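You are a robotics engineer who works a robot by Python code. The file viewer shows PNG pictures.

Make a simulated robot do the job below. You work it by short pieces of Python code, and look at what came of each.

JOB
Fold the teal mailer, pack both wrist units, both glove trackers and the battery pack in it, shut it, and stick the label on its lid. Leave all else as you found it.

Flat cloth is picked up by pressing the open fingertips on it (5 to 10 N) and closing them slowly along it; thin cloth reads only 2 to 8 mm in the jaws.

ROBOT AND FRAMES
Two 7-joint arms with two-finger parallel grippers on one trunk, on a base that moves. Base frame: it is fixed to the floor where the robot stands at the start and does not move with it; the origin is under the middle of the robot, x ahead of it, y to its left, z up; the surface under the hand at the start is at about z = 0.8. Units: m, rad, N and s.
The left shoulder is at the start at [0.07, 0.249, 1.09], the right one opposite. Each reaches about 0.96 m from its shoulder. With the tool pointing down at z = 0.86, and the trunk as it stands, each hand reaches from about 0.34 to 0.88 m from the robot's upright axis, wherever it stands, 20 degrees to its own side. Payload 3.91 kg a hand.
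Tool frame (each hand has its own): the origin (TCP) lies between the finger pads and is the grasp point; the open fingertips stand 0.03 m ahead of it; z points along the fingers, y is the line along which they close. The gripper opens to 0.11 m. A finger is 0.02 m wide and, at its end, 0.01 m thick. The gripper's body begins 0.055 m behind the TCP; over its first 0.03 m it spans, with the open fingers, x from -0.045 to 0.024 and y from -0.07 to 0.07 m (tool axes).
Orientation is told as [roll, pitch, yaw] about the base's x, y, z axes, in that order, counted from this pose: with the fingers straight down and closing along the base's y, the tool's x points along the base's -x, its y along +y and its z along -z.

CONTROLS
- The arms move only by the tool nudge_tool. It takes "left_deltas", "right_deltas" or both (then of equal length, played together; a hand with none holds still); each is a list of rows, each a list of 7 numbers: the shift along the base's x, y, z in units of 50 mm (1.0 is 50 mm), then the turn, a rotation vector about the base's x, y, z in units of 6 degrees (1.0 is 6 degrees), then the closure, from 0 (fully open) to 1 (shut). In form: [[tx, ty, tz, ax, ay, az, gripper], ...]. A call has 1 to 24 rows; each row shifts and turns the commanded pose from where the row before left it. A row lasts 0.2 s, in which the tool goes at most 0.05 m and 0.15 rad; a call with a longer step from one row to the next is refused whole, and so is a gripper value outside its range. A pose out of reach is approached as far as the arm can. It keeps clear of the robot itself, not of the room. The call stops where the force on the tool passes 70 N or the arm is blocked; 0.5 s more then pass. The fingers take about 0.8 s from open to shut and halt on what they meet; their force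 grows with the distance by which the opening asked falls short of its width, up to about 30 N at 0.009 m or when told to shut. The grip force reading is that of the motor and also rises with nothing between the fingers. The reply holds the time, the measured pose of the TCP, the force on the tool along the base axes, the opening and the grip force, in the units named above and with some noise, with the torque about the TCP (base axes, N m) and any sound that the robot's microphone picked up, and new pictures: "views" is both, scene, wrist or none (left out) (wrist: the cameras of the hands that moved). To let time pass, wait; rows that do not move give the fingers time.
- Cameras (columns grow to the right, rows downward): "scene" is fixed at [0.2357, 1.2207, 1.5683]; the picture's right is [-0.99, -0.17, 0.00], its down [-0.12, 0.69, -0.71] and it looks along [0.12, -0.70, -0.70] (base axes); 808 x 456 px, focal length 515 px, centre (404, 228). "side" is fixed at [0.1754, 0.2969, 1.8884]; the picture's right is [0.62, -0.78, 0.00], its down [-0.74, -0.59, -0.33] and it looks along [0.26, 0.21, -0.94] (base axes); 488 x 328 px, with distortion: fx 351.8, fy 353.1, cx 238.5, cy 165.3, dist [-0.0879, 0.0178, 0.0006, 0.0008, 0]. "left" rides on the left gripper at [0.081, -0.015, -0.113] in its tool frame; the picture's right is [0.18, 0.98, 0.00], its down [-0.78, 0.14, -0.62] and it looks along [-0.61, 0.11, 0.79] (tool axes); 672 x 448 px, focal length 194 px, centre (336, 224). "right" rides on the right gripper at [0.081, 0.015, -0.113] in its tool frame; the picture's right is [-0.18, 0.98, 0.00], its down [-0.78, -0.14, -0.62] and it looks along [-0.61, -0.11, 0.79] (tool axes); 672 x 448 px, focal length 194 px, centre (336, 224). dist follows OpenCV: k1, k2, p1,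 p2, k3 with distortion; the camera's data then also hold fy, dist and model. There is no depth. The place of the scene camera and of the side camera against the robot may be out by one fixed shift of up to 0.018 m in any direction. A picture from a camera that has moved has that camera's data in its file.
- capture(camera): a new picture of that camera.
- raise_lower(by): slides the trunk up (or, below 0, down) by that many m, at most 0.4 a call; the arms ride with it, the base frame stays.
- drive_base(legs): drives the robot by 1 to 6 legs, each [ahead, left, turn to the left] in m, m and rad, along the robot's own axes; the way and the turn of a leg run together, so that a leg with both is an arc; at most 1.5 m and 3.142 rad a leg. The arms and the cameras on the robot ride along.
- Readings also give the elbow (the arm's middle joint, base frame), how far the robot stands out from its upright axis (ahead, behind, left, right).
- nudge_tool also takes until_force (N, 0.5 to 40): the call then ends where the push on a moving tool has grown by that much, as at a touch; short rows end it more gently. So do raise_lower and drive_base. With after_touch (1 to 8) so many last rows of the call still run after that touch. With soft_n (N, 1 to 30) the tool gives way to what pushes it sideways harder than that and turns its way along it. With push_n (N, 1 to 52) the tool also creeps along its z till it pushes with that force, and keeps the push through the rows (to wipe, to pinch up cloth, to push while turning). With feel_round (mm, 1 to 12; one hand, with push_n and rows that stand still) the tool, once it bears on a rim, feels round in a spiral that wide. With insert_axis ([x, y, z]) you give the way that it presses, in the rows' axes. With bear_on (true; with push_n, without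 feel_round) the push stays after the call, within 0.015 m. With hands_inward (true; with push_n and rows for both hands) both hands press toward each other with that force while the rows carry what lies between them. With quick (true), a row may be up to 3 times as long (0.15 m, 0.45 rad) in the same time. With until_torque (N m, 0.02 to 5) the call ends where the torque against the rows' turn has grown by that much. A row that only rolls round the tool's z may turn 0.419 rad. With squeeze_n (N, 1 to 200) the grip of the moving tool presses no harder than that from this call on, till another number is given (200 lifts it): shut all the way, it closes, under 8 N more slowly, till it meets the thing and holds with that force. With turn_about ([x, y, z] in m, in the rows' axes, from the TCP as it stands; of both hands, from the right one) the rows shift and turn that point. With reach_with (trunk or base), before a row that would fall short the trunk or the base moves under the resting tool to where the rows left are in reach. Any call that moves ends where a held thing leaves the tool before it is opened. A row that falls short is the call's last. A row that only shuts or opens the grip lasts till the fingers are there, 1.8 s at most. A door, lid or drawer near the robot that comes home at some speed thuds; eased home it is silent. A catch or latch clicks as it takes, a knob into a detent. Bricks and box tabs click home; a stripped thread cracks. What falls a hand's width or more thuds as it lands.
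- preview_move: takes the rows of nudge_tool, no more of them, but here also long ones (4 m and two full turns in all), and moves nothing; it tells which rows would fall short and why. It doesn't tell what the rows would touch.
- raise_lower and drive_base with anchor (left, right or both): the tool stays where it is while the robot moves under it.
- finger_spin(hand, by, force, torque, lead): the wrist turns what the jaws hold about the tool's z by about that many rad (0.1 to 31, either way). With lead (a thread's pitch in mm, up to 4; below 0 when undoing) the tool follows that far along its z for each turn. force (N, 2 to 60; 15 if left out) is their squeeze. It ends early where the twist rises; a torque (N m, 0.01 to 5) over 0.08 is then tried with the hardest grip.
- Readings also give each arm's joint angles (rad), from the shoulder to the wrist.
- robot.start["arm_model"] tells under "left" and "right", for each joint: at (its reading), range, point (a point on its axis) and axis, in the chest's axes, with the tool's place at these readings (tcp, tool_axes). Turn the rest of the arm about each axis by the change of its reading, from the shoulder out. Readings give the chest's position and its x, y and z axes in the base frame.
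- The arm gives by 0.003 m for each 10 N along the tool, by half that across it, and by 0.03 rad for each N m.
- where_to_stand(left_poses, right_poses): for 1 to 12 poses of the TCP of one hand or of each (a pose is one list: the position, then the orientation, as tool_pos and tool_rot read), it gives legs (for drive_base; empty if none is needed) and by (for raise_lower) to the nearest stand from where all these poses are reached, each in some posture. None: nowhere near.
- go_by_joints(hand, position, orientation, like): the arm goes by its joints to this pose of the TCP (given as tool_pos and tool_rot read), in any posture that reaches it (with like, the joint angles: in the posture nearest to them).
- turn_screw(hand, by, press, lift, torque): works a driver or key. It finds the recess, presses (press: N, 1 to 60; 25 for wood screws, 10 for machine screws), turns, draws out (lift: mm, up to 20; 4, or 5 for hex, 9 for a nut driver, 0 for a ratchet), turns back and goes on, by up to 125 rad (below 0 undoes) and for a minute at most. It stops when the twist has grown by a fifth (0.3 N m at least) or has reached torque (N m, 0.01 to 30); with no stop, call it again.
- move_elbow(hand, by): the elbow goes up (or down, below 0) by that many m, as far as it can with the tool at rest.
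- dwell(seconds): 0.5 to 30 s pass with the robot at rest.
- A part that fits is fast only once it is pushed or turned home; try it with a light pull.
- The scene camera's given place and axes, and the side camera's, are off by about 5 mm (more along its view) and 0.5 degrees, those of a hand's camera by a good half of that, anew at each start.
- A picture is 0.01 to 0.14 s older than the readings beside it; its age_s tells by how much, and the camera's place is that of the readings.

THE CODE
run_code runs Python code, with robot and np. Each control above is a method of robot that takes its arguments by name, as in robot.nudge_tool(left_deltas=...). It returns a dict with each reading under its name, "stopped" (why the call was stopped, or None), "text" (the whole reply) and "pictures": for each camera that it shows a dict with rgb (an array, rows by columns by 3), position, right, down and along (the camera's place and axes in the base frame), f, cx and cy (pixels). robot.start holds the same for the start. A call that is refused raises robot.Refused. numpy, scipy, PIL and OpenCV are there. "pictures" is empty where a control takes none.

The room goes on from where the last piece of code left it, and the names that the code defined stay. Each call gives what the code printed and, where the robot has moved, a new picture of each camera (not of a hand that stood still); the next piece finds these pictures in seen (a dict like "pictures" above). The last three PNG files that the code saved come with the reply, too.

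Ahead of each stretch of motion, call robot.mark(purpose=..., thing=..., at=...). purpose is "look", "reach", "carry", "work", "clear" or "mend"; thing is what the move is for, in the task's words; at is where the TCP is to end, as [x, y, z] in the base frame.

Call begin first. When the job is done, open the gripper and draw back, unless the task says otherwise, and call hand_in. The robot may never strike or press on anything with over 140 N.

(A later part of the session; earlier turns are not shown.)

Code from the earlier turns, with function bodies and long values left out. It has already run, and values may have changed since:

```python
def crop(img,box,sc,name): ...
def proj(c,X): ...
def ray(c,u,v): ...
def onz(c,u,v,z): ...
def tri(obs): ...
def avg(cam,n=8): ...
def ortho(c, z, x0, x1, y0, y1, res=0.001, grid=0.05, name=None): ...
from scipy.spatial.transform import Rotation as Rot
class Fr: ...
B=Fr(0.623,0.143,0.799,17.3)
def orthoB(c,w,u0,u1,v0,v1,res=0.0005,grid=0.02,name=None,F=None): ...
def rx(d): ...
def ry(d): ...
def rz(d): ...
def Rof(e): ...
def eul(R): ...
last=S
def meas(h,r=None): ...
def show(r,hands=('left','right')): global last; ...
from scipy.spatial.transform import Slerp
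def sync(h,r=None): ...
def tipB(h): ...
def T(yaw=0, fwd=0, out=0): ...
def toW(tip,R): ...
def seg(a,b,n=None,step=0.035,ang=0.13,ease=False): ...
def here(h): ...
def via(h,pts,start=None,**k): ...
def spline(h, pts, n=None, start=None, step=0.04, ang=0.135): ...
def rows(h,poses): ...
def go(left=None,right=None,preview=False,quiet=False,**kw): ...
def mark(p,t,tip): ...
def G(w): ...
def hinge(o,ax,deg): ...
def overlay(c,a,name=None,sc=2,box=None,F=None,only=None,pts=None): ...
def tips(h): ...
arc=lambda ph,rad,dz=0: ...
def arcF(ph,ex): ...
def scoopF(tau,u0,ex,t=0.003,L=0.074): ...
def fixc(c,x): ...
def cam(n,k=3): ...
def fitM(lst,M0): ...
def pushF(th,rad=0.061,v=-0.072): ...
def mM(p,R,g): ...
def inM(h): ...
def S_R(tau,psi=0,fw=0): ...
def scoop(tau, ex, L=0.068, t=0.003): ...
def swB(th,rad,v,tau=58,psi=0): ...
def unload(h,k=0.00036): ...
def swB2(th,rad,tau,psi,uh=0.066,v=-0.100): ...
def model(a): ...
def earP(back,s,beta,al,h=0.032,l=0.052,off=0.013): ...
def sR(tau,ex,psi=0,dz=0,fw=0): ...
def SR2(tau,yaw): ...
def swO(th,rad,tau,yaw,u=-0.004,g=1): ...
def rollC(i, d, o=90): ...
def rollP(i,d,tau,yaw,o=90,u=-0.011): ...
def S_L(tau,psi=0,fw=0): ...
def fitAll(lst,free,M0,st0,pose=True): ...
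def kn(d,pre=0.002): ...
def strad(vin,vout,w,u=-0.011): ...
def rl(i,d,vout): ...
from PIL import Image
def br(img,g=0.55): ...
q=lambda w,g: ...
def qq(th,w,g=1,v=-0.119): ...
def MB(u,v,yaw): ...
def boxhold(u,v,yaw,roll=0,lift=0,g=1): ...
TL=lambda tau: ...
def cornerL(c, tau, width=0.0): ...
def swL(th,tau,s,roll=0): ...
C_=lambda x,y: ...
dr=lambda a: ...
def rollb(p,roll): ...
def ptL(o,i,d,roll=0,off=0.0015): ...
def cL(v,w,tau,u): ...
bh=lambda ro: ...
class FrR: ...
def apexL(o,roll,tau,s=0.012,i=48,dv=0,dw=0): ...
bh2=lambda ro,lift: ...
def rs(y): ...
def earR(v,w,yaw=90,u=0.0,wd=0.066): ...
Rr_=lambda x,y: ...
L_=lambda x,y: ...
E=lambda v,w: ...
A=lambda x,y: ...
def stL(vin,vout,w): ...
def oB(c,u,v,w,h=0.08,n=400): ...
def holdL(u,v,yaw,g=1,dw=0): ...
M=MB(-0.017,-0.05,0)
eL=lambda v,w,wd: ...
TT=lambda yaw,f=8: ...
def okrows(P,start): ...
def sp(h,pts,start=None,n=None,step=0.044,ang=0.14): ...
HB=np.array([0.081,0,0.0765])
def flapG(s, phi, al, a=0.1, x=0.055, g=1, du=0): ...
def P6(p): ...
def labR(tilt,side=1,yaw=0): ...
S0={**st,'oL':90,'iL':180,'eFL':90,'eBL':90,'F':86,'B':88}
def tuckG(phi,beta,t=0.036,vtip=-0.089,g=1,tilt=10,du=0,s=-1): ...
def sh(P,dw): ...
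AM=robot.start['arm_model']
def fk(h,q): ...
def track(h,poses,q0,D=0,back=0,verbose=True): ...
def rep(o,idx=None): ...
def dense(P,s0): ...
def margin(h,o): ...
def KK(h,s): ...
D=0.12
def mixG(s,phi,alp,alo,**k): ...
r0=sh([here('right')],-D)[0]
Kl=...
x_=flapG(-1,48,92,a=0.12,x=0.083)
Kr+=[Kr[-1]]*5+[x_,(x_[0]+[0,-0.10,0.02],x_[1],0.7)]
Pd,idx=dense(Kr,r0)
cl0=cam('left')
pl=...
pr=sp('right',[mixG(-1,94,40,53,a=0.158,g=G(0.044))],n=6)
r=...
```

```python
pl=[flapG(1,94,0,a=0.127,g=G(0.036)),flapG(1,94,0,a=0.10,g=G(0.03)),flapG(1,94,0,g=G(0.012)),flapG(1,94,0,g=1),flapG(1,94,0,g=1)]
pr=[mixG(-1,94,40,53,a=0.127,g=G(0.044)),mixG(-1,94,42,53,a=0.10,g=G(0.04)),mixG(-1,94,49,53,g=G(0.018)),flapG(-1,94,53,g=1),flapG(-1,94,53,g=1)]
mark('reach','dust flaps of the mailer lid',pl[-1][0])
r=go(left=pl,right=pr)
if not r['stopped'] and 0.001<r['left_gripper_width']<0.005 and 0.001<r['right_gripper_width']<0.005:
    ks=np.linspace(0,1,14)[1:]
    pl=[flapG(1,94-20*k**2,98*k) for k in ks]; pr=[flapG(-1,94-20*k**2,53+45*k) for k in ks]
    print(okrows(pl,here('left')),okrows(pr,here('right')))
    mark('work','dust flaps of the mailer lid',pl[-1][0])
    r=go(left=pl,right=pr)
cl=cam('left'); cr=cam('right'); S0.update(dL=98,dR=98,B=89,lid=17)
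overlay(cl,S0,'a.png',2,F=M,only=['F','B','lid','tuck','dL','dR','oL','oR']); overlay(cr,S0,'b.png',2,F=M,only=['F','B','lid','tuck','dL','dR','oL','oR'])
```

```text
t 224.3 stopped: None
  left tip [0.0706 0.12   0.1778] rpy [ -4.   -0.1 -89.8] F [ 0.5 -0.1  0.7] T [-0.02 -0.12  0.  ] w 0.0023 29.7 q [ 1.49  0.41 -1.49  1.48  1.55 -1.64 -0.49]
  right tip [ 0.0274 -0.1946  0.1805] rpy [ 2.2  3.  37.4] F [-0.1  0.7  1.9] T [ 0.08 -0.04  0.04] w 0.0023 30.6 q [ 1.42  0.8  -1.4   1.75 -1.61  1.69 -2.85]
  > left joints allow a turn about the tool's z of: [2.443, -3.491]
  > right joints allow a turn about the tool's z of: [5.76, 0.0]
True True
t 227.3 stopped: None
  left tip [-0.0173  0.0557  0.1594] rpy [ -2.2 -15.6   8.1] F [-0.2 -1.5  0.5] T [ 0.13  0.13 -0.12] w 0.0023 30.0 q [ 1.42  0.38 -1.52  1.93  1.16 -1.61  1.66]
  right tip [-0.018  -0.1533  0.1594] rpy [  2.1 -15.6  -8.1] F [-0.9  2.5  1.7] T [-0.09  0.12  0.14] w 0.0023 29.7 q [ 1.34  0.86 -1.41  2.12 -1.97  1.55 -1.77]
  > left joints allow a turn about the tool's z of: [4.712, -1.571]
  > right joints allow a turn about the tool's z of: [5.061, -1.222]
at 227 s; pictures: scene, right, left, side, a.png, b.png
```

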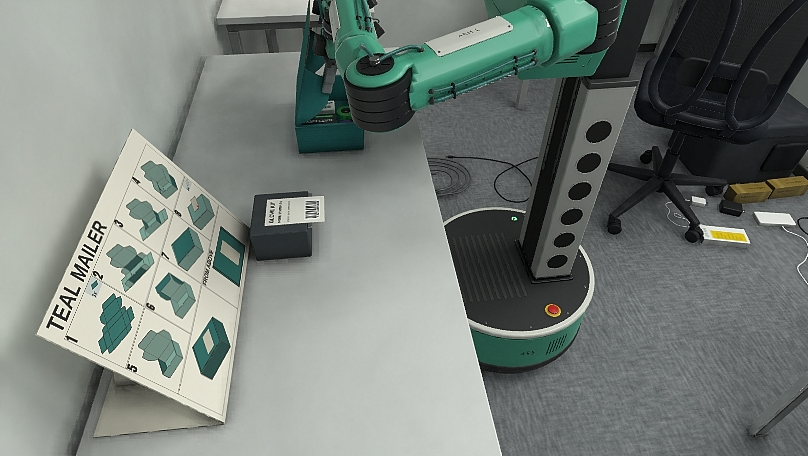

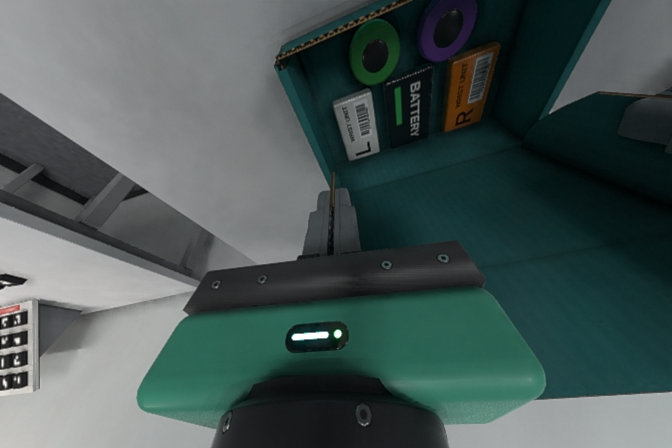

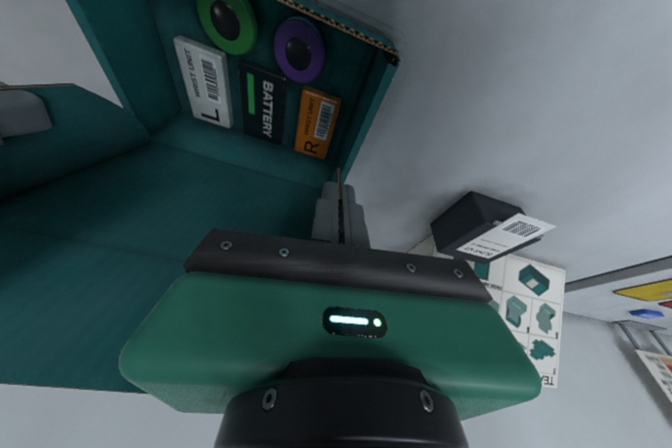

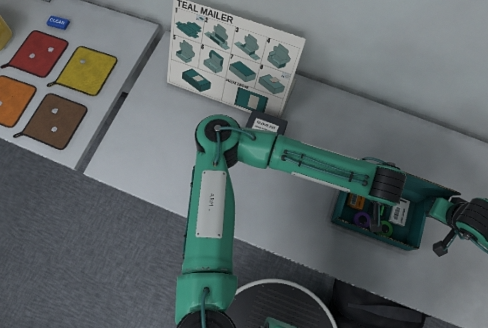

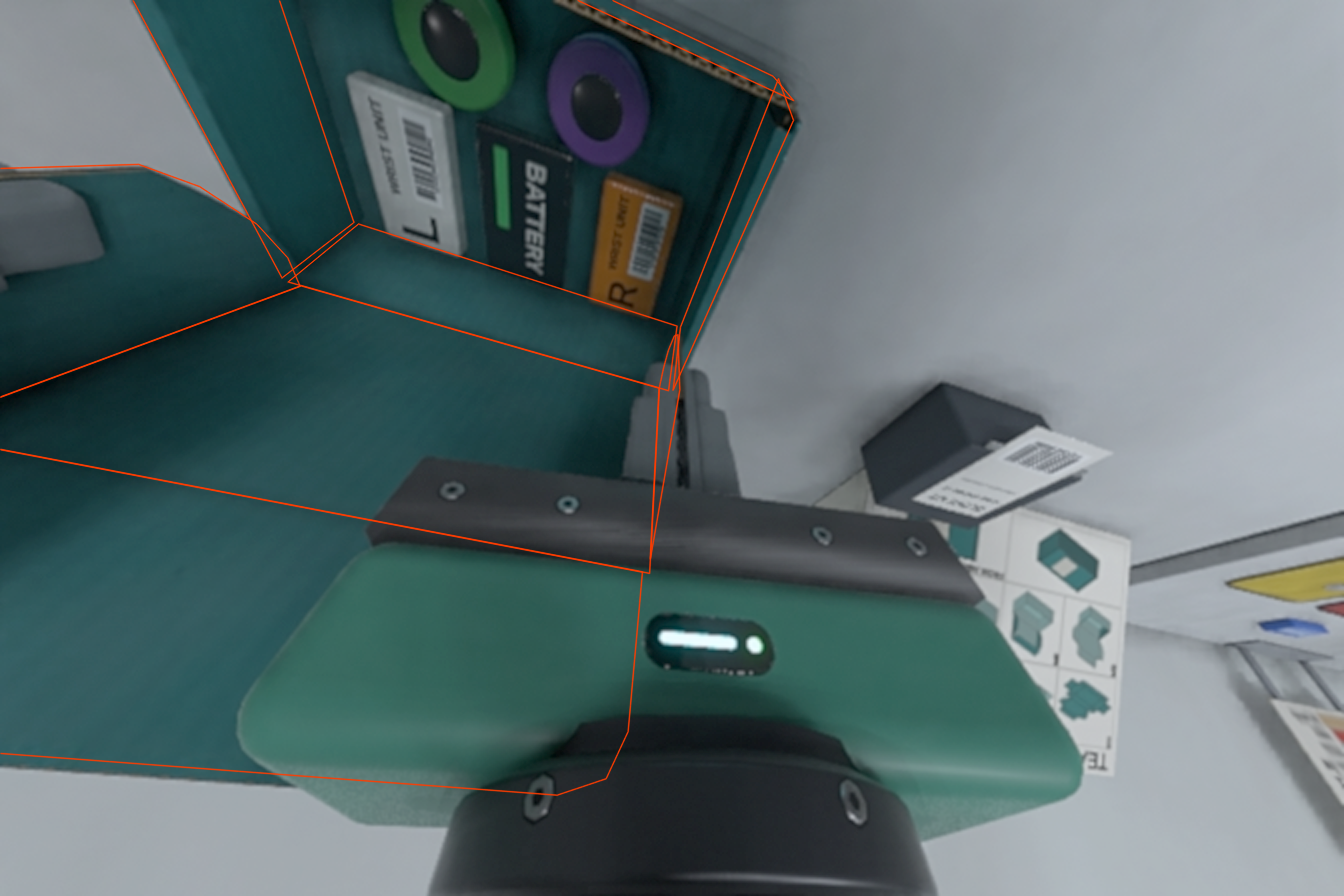

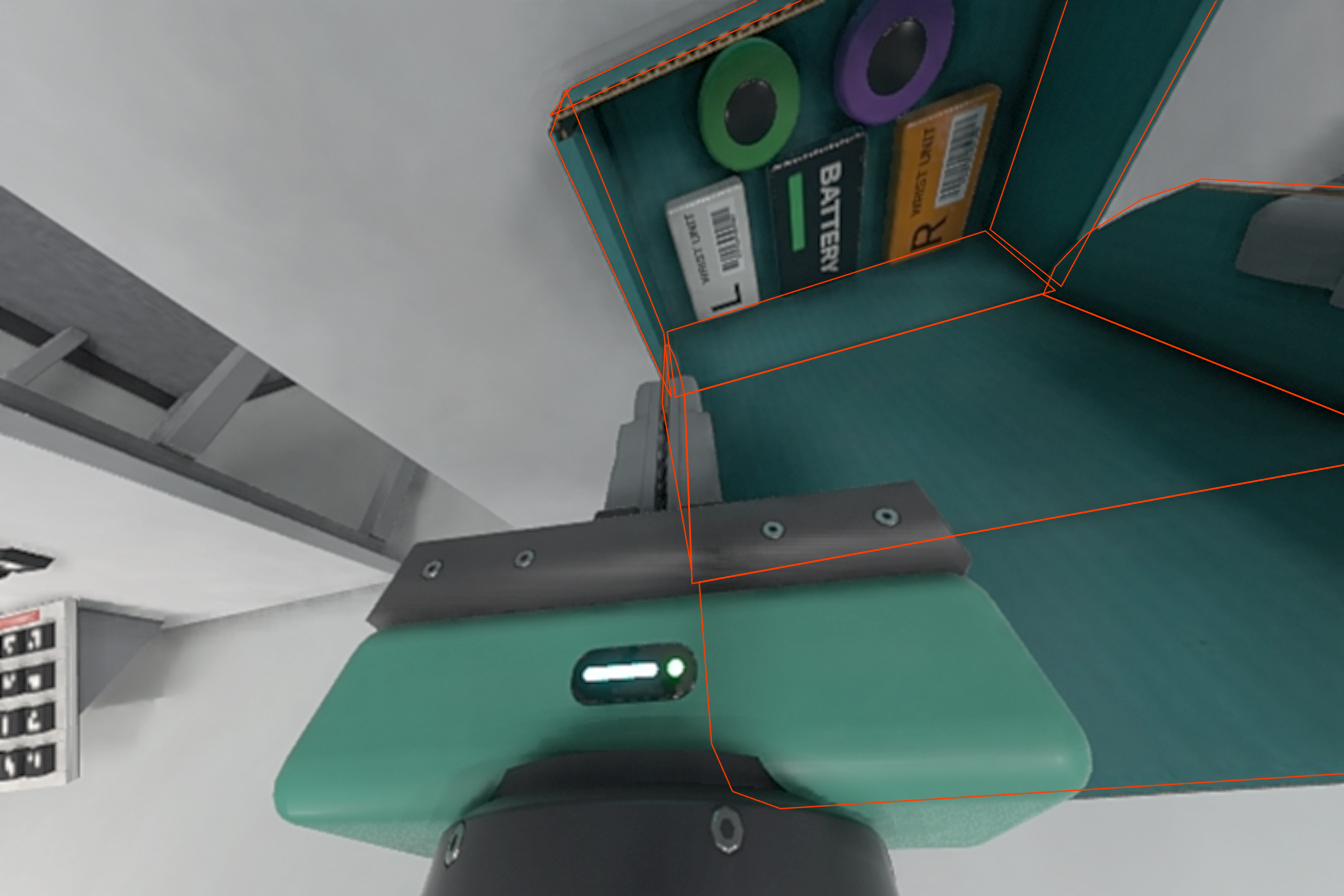

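```python
seq=[(69,98),(64,98),(59,97),(54,96),(50,95),(47,94)]
pl=[flapG(1,p,a_) for p,a_ in seq]; pr=[flapG(-1,p,a_) for p,a_ in seq]
mark('work','lid of the mailer',pl[-1][0])
r=go(left=pl,right=pr,preview=True)
if 'every row' in r['text']:
    r=go(left=pl,right=pr)
    cl=cam('left'); cr=cam('right'); sc=cam('scene',5); S0.update(dL=94,dR=94,B=90,lid=43)
    overlay(cl,S0,'a.png',2,F=M,only=['F','B','lid','tuck','dL','dR','oL','oR']); overlay(cr,S0,'b.png',2,F=M,only=['F','B','lid','tuck','dL','dR','oL','oR'])
    overlay(sc,S0,'c.png',8,(275,30,400,165),F=M,only=['F','B','lid','tuck','dL','oL'])
```

```text
6 rows; every row is in reach
t 228.9 stopped: None
  left tip [-0.0457  0.0602  0.1121] rpy [ -3.7 -42.9   5.6] F [ 0.4 -2.  -0.3] T [ 0.09 -0.02 -0.12] w 0.0023 30.6 q [ 1.37  0.36 -1.79  2.17  0.52 -1.66  1.93]
  right tip [-0.0458 -0.1574  0.1137] rpy [  3.5 -42.9  -5. ] F [-0.   2.2  2.9] T [-0.18  0.02  0.12] w 0.0023 30.2 q [ 1.15  0.96 -1.58  2.39 -2.75  1.44 -1.55]
  > left joints allow a turn about the tool's z of: [5.76, -2.443]
  > right joints allow a turn about the tool's z of: [4.887, -2.094]
at 229 s; pictures: scene, right, left, side, a.png, b.png, c.png
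```

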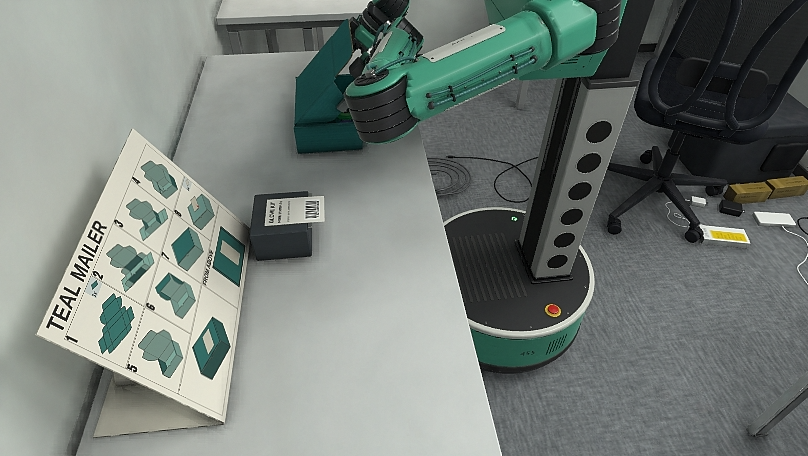

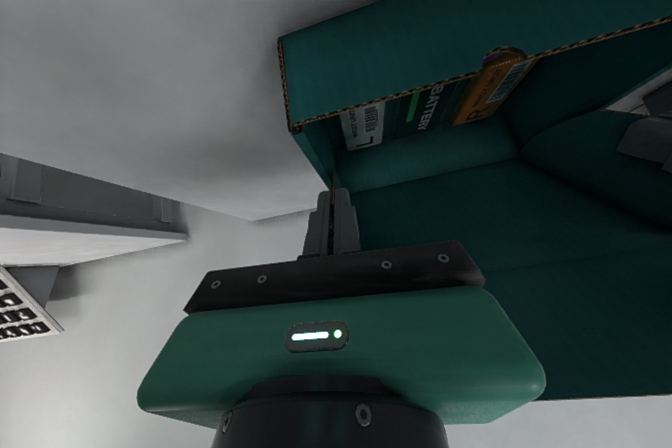

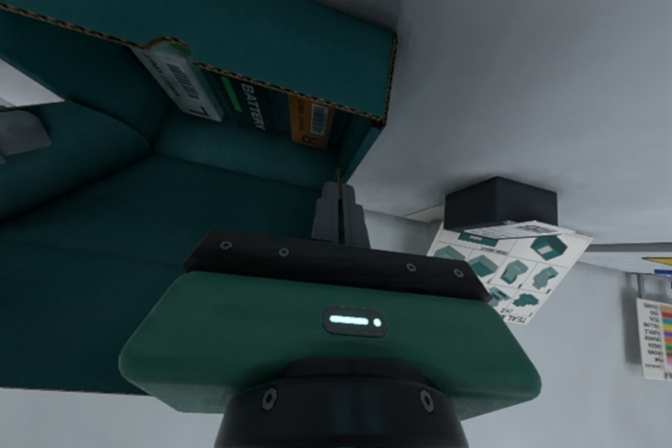

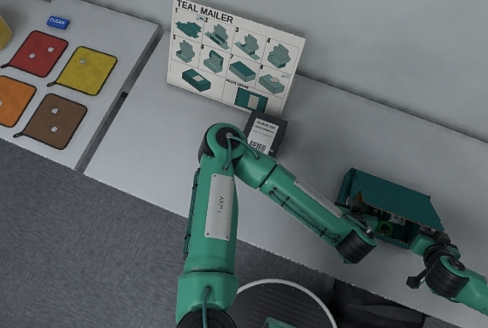

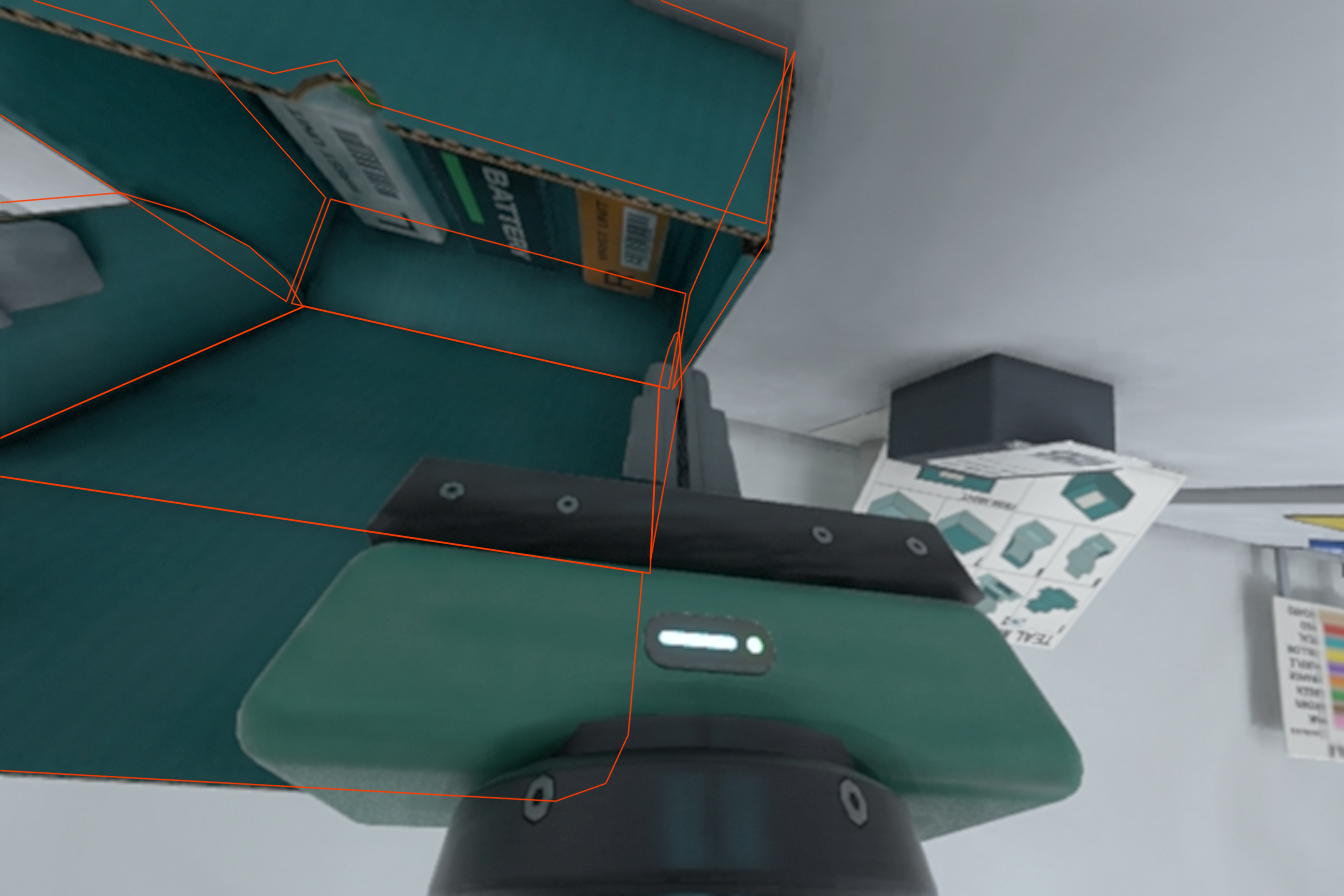

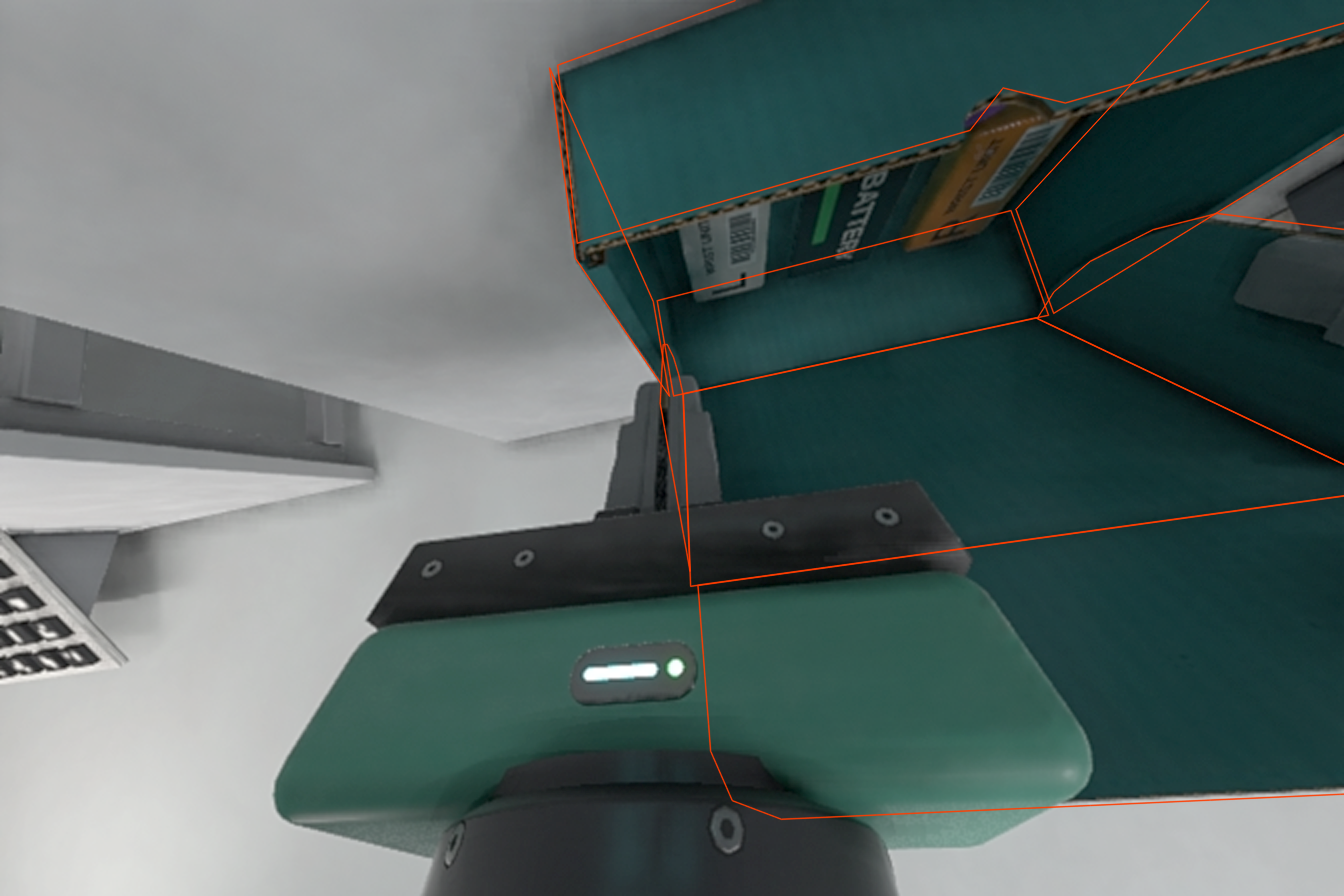

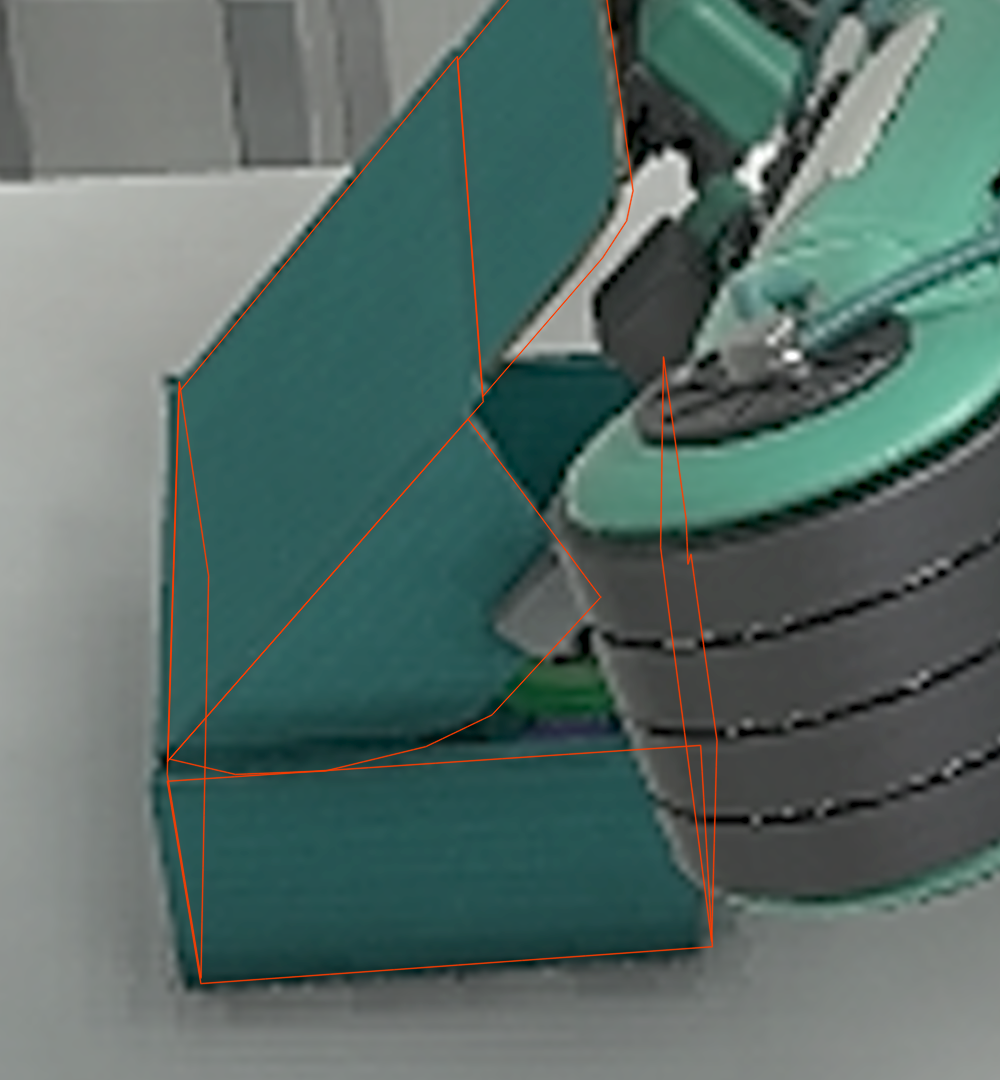

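```python
def gpts(ps):
    p,R,g=ps; W=(1-g)*0.11; P=[]
    for sy in (1,-1):
        for z,th in ((0,0.008),(0.027,0.01),(0.03,0.014),(0.055,0.015),(0.08,0.016)):
            for x in (-0.01,0.01):
                for y in (W/2,W/2+th): P.append((x,sy*y,-z))
    for z in (0.085,0.11,0.14):
        for x in (-0.024,0,0.024):
            for y in np.linspace(-0.07,0.07,7): P.append((x,y,-z))
        for y in (-0.03,0,0.03): P.append((-0.045,y,-z))
    for x in (0.06,0.10):
        for y in (-0.035,0.035):
            for z in (0.122,0.165): P.append((x,y,-z))
    for z in (0.17,0.22,0.27):
        for t in np.arange(0,6.28,0.78): P.append((0.055*np.cos(t),0.055*np.sin(t),-z))
    return M.b(B.w(np.array(p)+np.array(P)@R.T))
def surf(stt,names):
    Pn=model(stt); out=[]
    for n in names:
        X=Pn[n]; c=X.mean(0)
        for i in range(len(X)):
            for e in np.linspace(X[i],X[(i+1)%len(X)],40):
                out+=list(np.linspace(e,c,16))
    return np.array(out)
from scipy.spatial import cKDTree
def clear(P,stt,names=('lid','tuck','dL','dR','F','oL','oR','iL','iR')):
    K=cKDTree(surf(stt,names)); return np.array([K.query(gpts(p))[0].min() for p in P]).round(3), round(min(gpts(p)[:,2].min() for p in P),3)
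go_=G(0.024)
k1=flapG(1,47,92,g=go_); k2=flapG(1,47,92,a=0.122,x=0.084,g=go_); k9=tuckG(47,0,vtip=0.132,s=1,g=G(0.03))
sl=Slerp([0,1],Rot.from_matrix([k2[1],k9[1]]))
def lp(a,x,v): return mM(HB+ry(-43)@np.array([-x,v,a]),T(),0)[0]
pl=[k1]+sp('left',[k2,(lp(0.14,0.08,0.155),sl(0.15).as_matrix(),go_),(lp(0.17,0.045,0.175),sl(0.5).as_matrix(),G(0.03)),(lp(0.186,0.008,0.16),sl(0.85).as_matrix(),G(0.03)),k9],start=k1)
print(len(pl),clear(pl,S0))
r=go(left=pl,preview=True)
```

```text
19 (array([0.01 , 0.012, 0.012, 0.028, 0.038, 0.046, 0.053, 0.059, 0.064, 0.068, 0.07 , 0.068, 0.065, 0.061, 0.057, 0.054, 0.049, 0.038, 0.025]), np.float64(0.086))
19 rows; every row is in reach
at 229 s; pictures: scene, side
```

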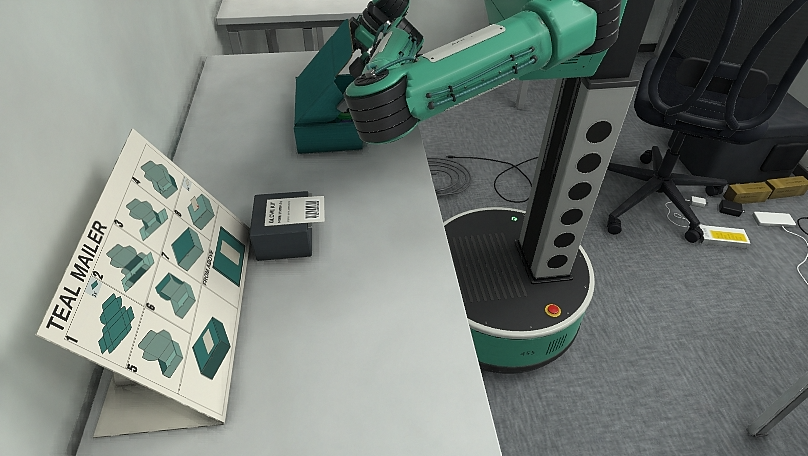

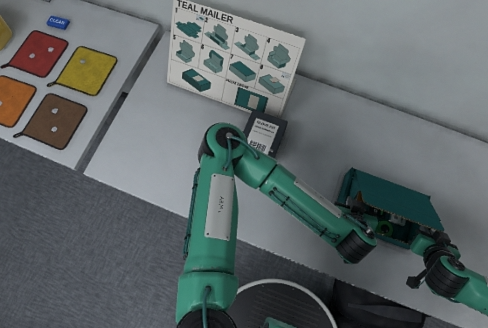

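```python
mark('reach','tuck flap of the mailer lid',tuckG(47,0,vtip=0.089,s=1)[0])
r=go(left=pl); show(r,('right',))
cl=cam('left'); cr=cam('right'); sc=cam('scene',5); cs=cam('side',5); S0.update(dL=90)
overlay(cl,S0,'a.png',2,F=M,only=['F','B','lid','tuck','dL','oL']); 
overlay(sc,S0,'c.png',8,(275,10,400,165),F=M,only=['F','B','lid','tuck','dL','oL'])
```

```text
t 233.1 stopped: None
  left tip [-0.0658  0.0832  0.2163] rpy [100.4 -46.3 165.2] F [ 0.3 -0.7 -0.1] T [ 0.   -0.05  0.  ] w 0.0295 0.1 q [ 1.59  0.77 -2.22  1.84 -2.5  -0.92  2.98]
  > left joints allow a turn about the tool's z of: [6.283, -0.175]
t 233.1 stopped: None
  right tip [-0.0459 -0.1576  0.1135] rpy [  3.6 -42.9  -5.4] F [-0.6 -1.1  1.4] T [-0.08 -0.07  0.01] w 0.0023 29.9 q [ 1.15  0.96 -1.59  2.39 -2.76  1.44 -1.55]
  > left joints allow a turn about the tool's z of: [6.283, -0.175]
at 233 s; pictures: scene, left, side, a.png, c.png
```

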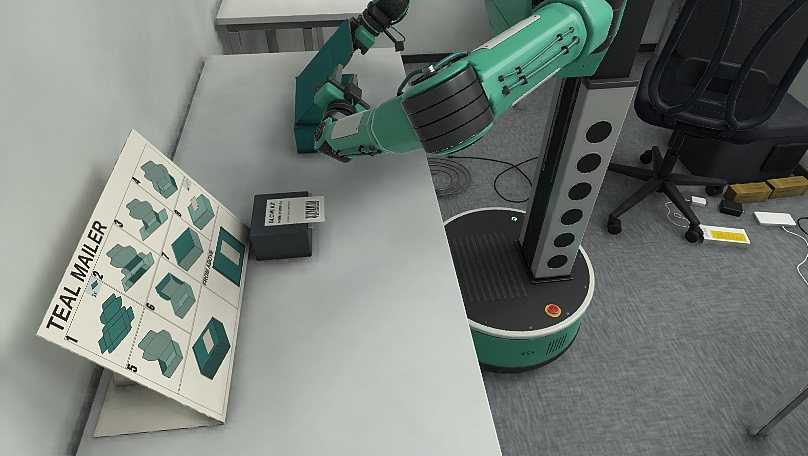

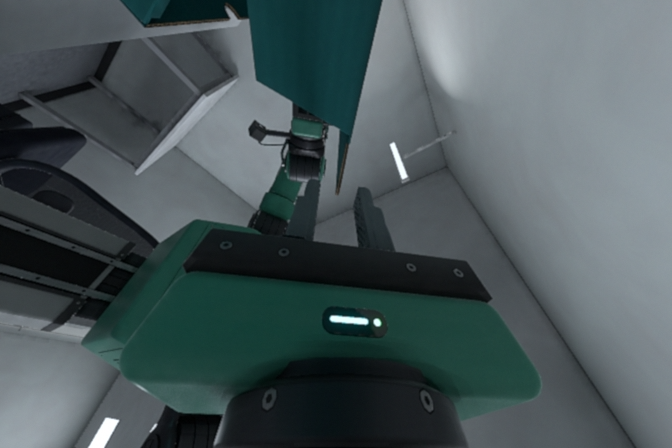

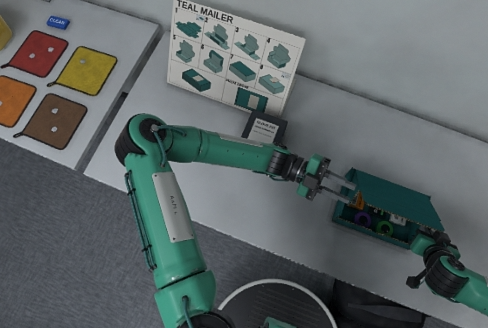

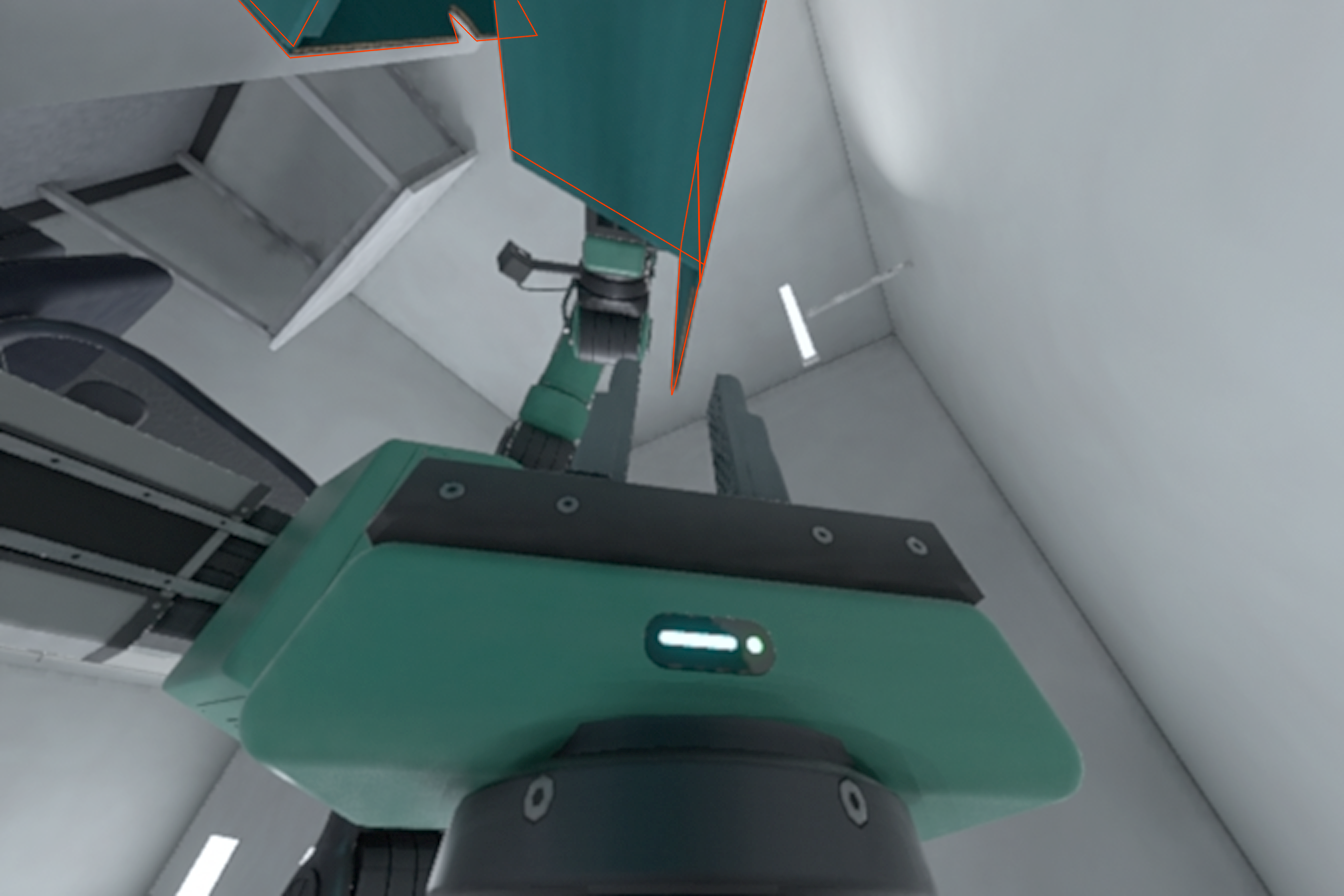

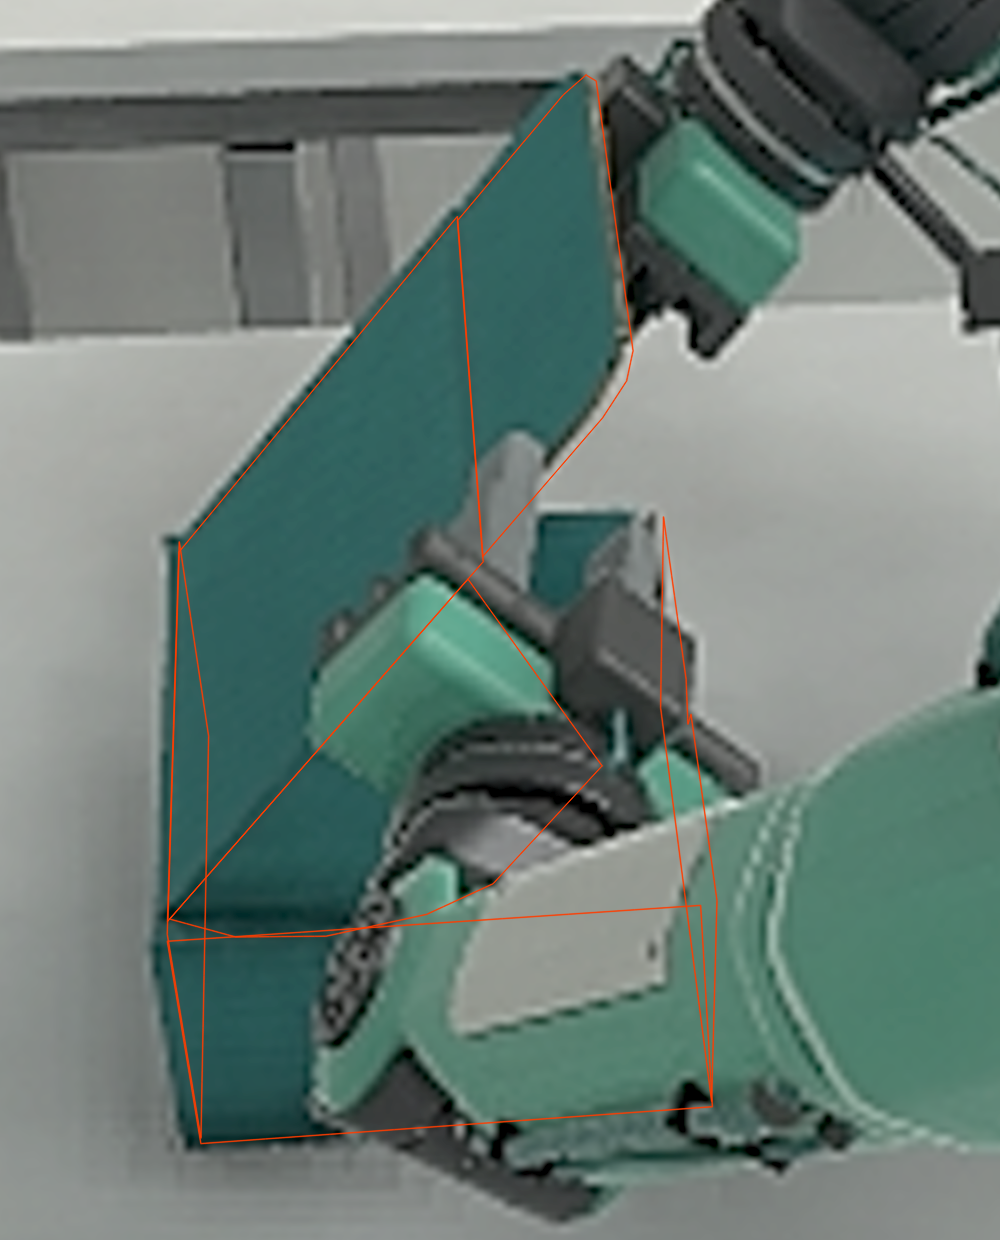

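```python
overlay(cl,S0,'a.png',8,(300,80,400,210),F=M,only=[],pts=[HB-[0.001,0,0]+ry(-43)@np.array([0,v_,a_]) for v_,a_ in [(0.113,0.146),(0.113,0.153),(0.113,0.160),(0.11,0.21),(0.092,0.222)]])
overlay(cs,S0,'b.png',8,(320,150,460,265),F=M,only=['F','B','lid','tuck','oL','oR'])
crop(br(cr['rgb'],0.45),(340,0,672,448),3,'c.png')
```

```text
at 233 s; pictures: a.png, b.png, c.png
```

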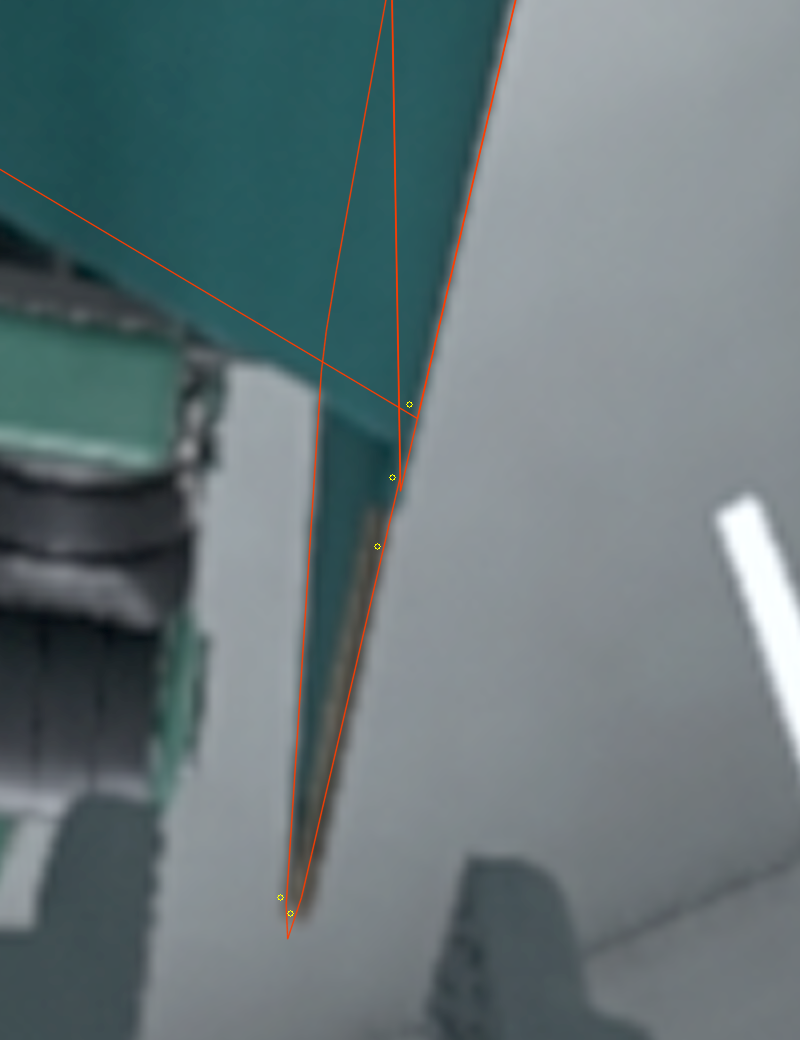

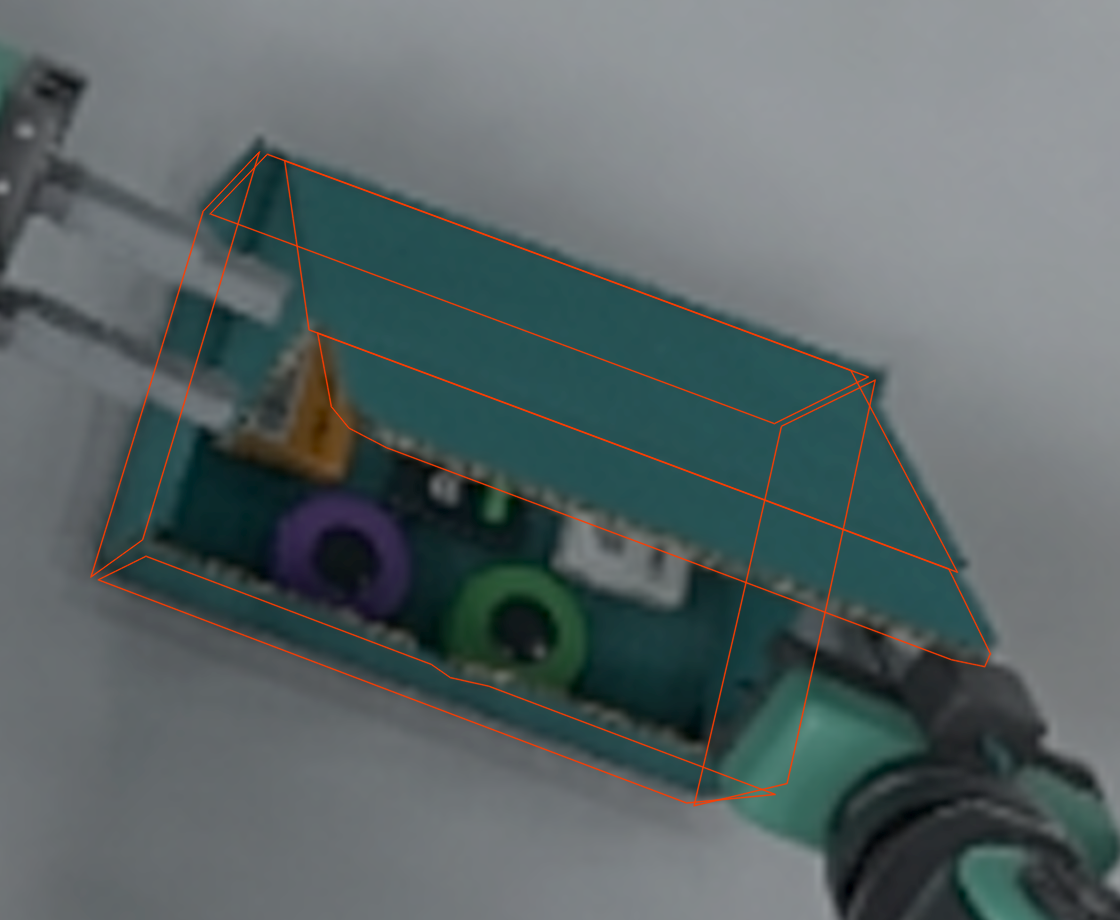

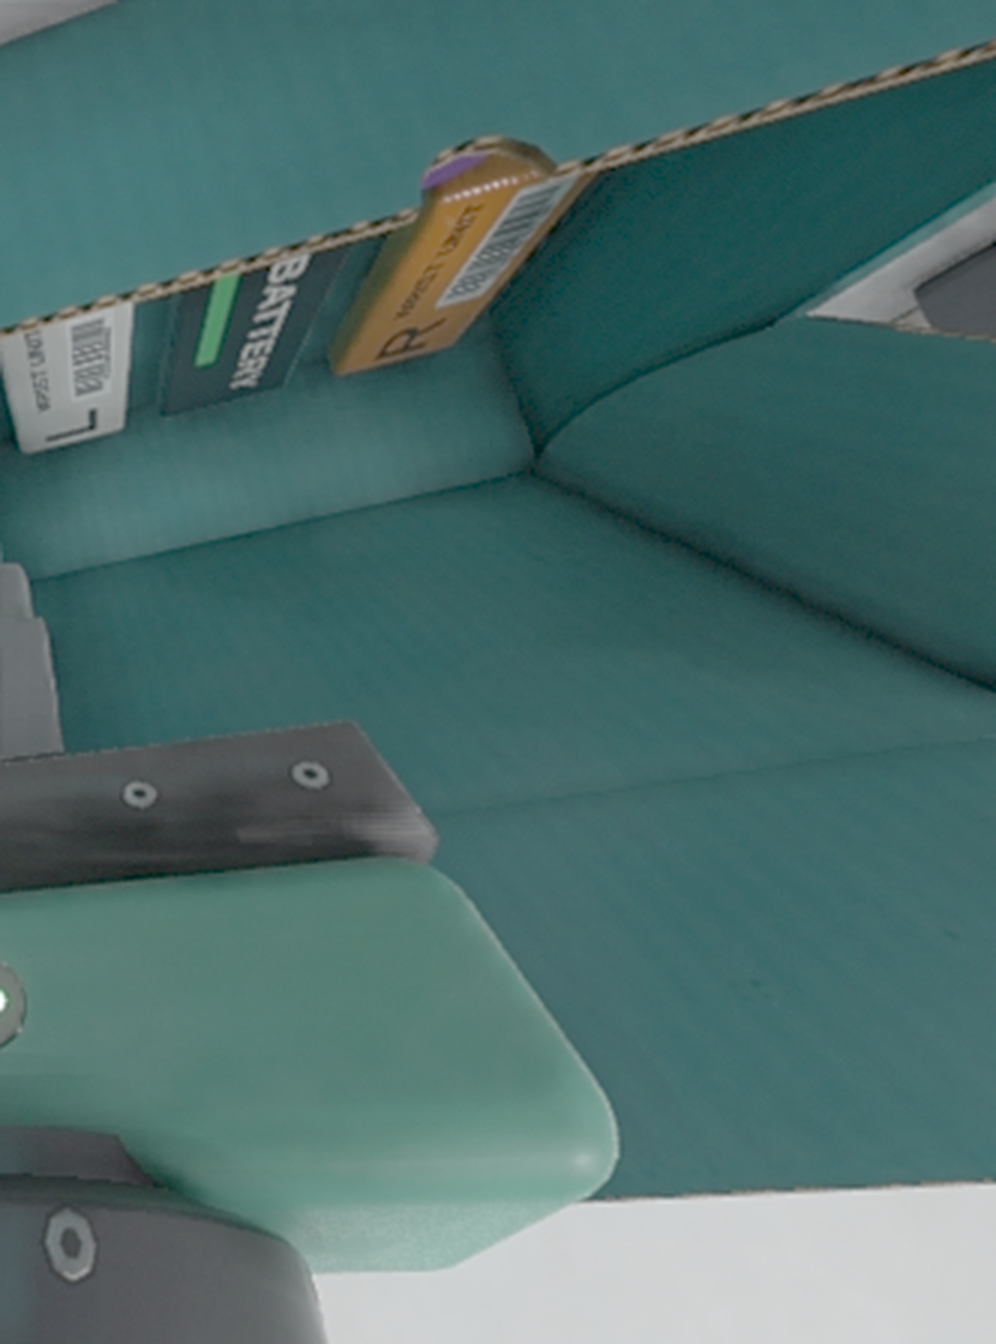

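```python
LL=0.1562
tg=lambda phi,be,g=1,vt=0.089,du=0:tuckG(phi,be,t=0.042,vtip=vt,s=1,g=g,du=du)
pl=[tg(47,2,G(0.03),0.11),tg(47,2,G(0.024)),tg(47,2,G(0.01)),tg(47,2),tg(47,2)]
k1=flapG(-1,47,92,g=go_); k2=flapG(-1,47,92,a=0.118,x=0.085,g=go_)
pr=[k1]+sp('right',[k2,(k2[0]+[0.004,-0.05,0.012],T(0,38),go_),(k2[0]+[0.012,-0.09,0.035],T(0,22),G(0.0))],start=k1)
ks=np.linspace(0,1,16)[1:]
pl3=[tg(47-12*k,2+95*k) for k in ks]
print(okrows(pl3,pl[-1]),len(pr),clear(pr,S0,('lid','tuck','dR','F','oR','iR')))
r=go(left=pl+[pl[-1]]*len(pr)+pl3,right=[here('right')]*5+pr,preview=True)
if 'every row' in r['text']:
    mark('reach','tuck flap of the mailer lid',pl[-1][0]); r=go(left=pl)
    if not r['stopped'] and 0.001<r['left_gripper_width']<0.005:
        mark('clear','dust flap of the mailer lid',pr[-1][0]); r=go(right=pr)
        if not r['stopped']:
            mark('work','tuck flap of the mailer lid',pl3[-1][0]); r=go(left=pl3)
cl=cam('left'); cr=cam('right'); S0.update(dR=90,lid=55,tuck=97)
overlay(cl,S0,'a.png',4,(180,40,500,280),F=M,only=['F','oL']); overlay(cr,S0,'b.png',2,F=M,only=['F','B','lid','tuck','dR','oR'])
```

```text
True 6 (array([0.01 , 0.012, 0.013, 0.033, 0.02 , 0.021]), np.float64(0.098))
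26 rows; every row is in reach
t 234.8 stopped: None
  left tip [-0.0733  0.04    0.2209] rpy [100.1 -44.1 165.7] F [ 1.2 -0.7  2.5] T [ 0.02 -0.07 -0.03] w 0.0019 29.7 q [ 1.58  0.7  -2.19  1.86 -2.42 -0.84  2.89]
  > left joints allow a turn about the tool's z of: [6.109, -0.349]
t 236.5 stopped: None
  right tip [-0.0683 -0.2481  0.1428] rpy [  0.1 -21.8  -0.2] F [ 0.9  0.  -0.6] T [ 0.01 -0.03 -0.04] w 0.0 23.0 q [ 1.33  1.21 -1.51  2.33 -2.1   1.35 -1.96]
  > right joints allow a turn about the tool's z of: [5.061, -1.047]
t 240.2 stopped: None
  left tip [-0.0832  0.0391  0.1306] rpy [ 71.7  59.6 159.6] F [0.5 1.  0.2] T [0.24 0.25 0.  ] w 0.0019 29.9 q [ 1.49  0.71 -2.16  1.88 -2.62 -0.55  1.13]
  > left joints allow a turn about the tool's z of: [4.189, -2.269]
at 240 s; pictures: scene, right, left, side, a.png, b.png
```

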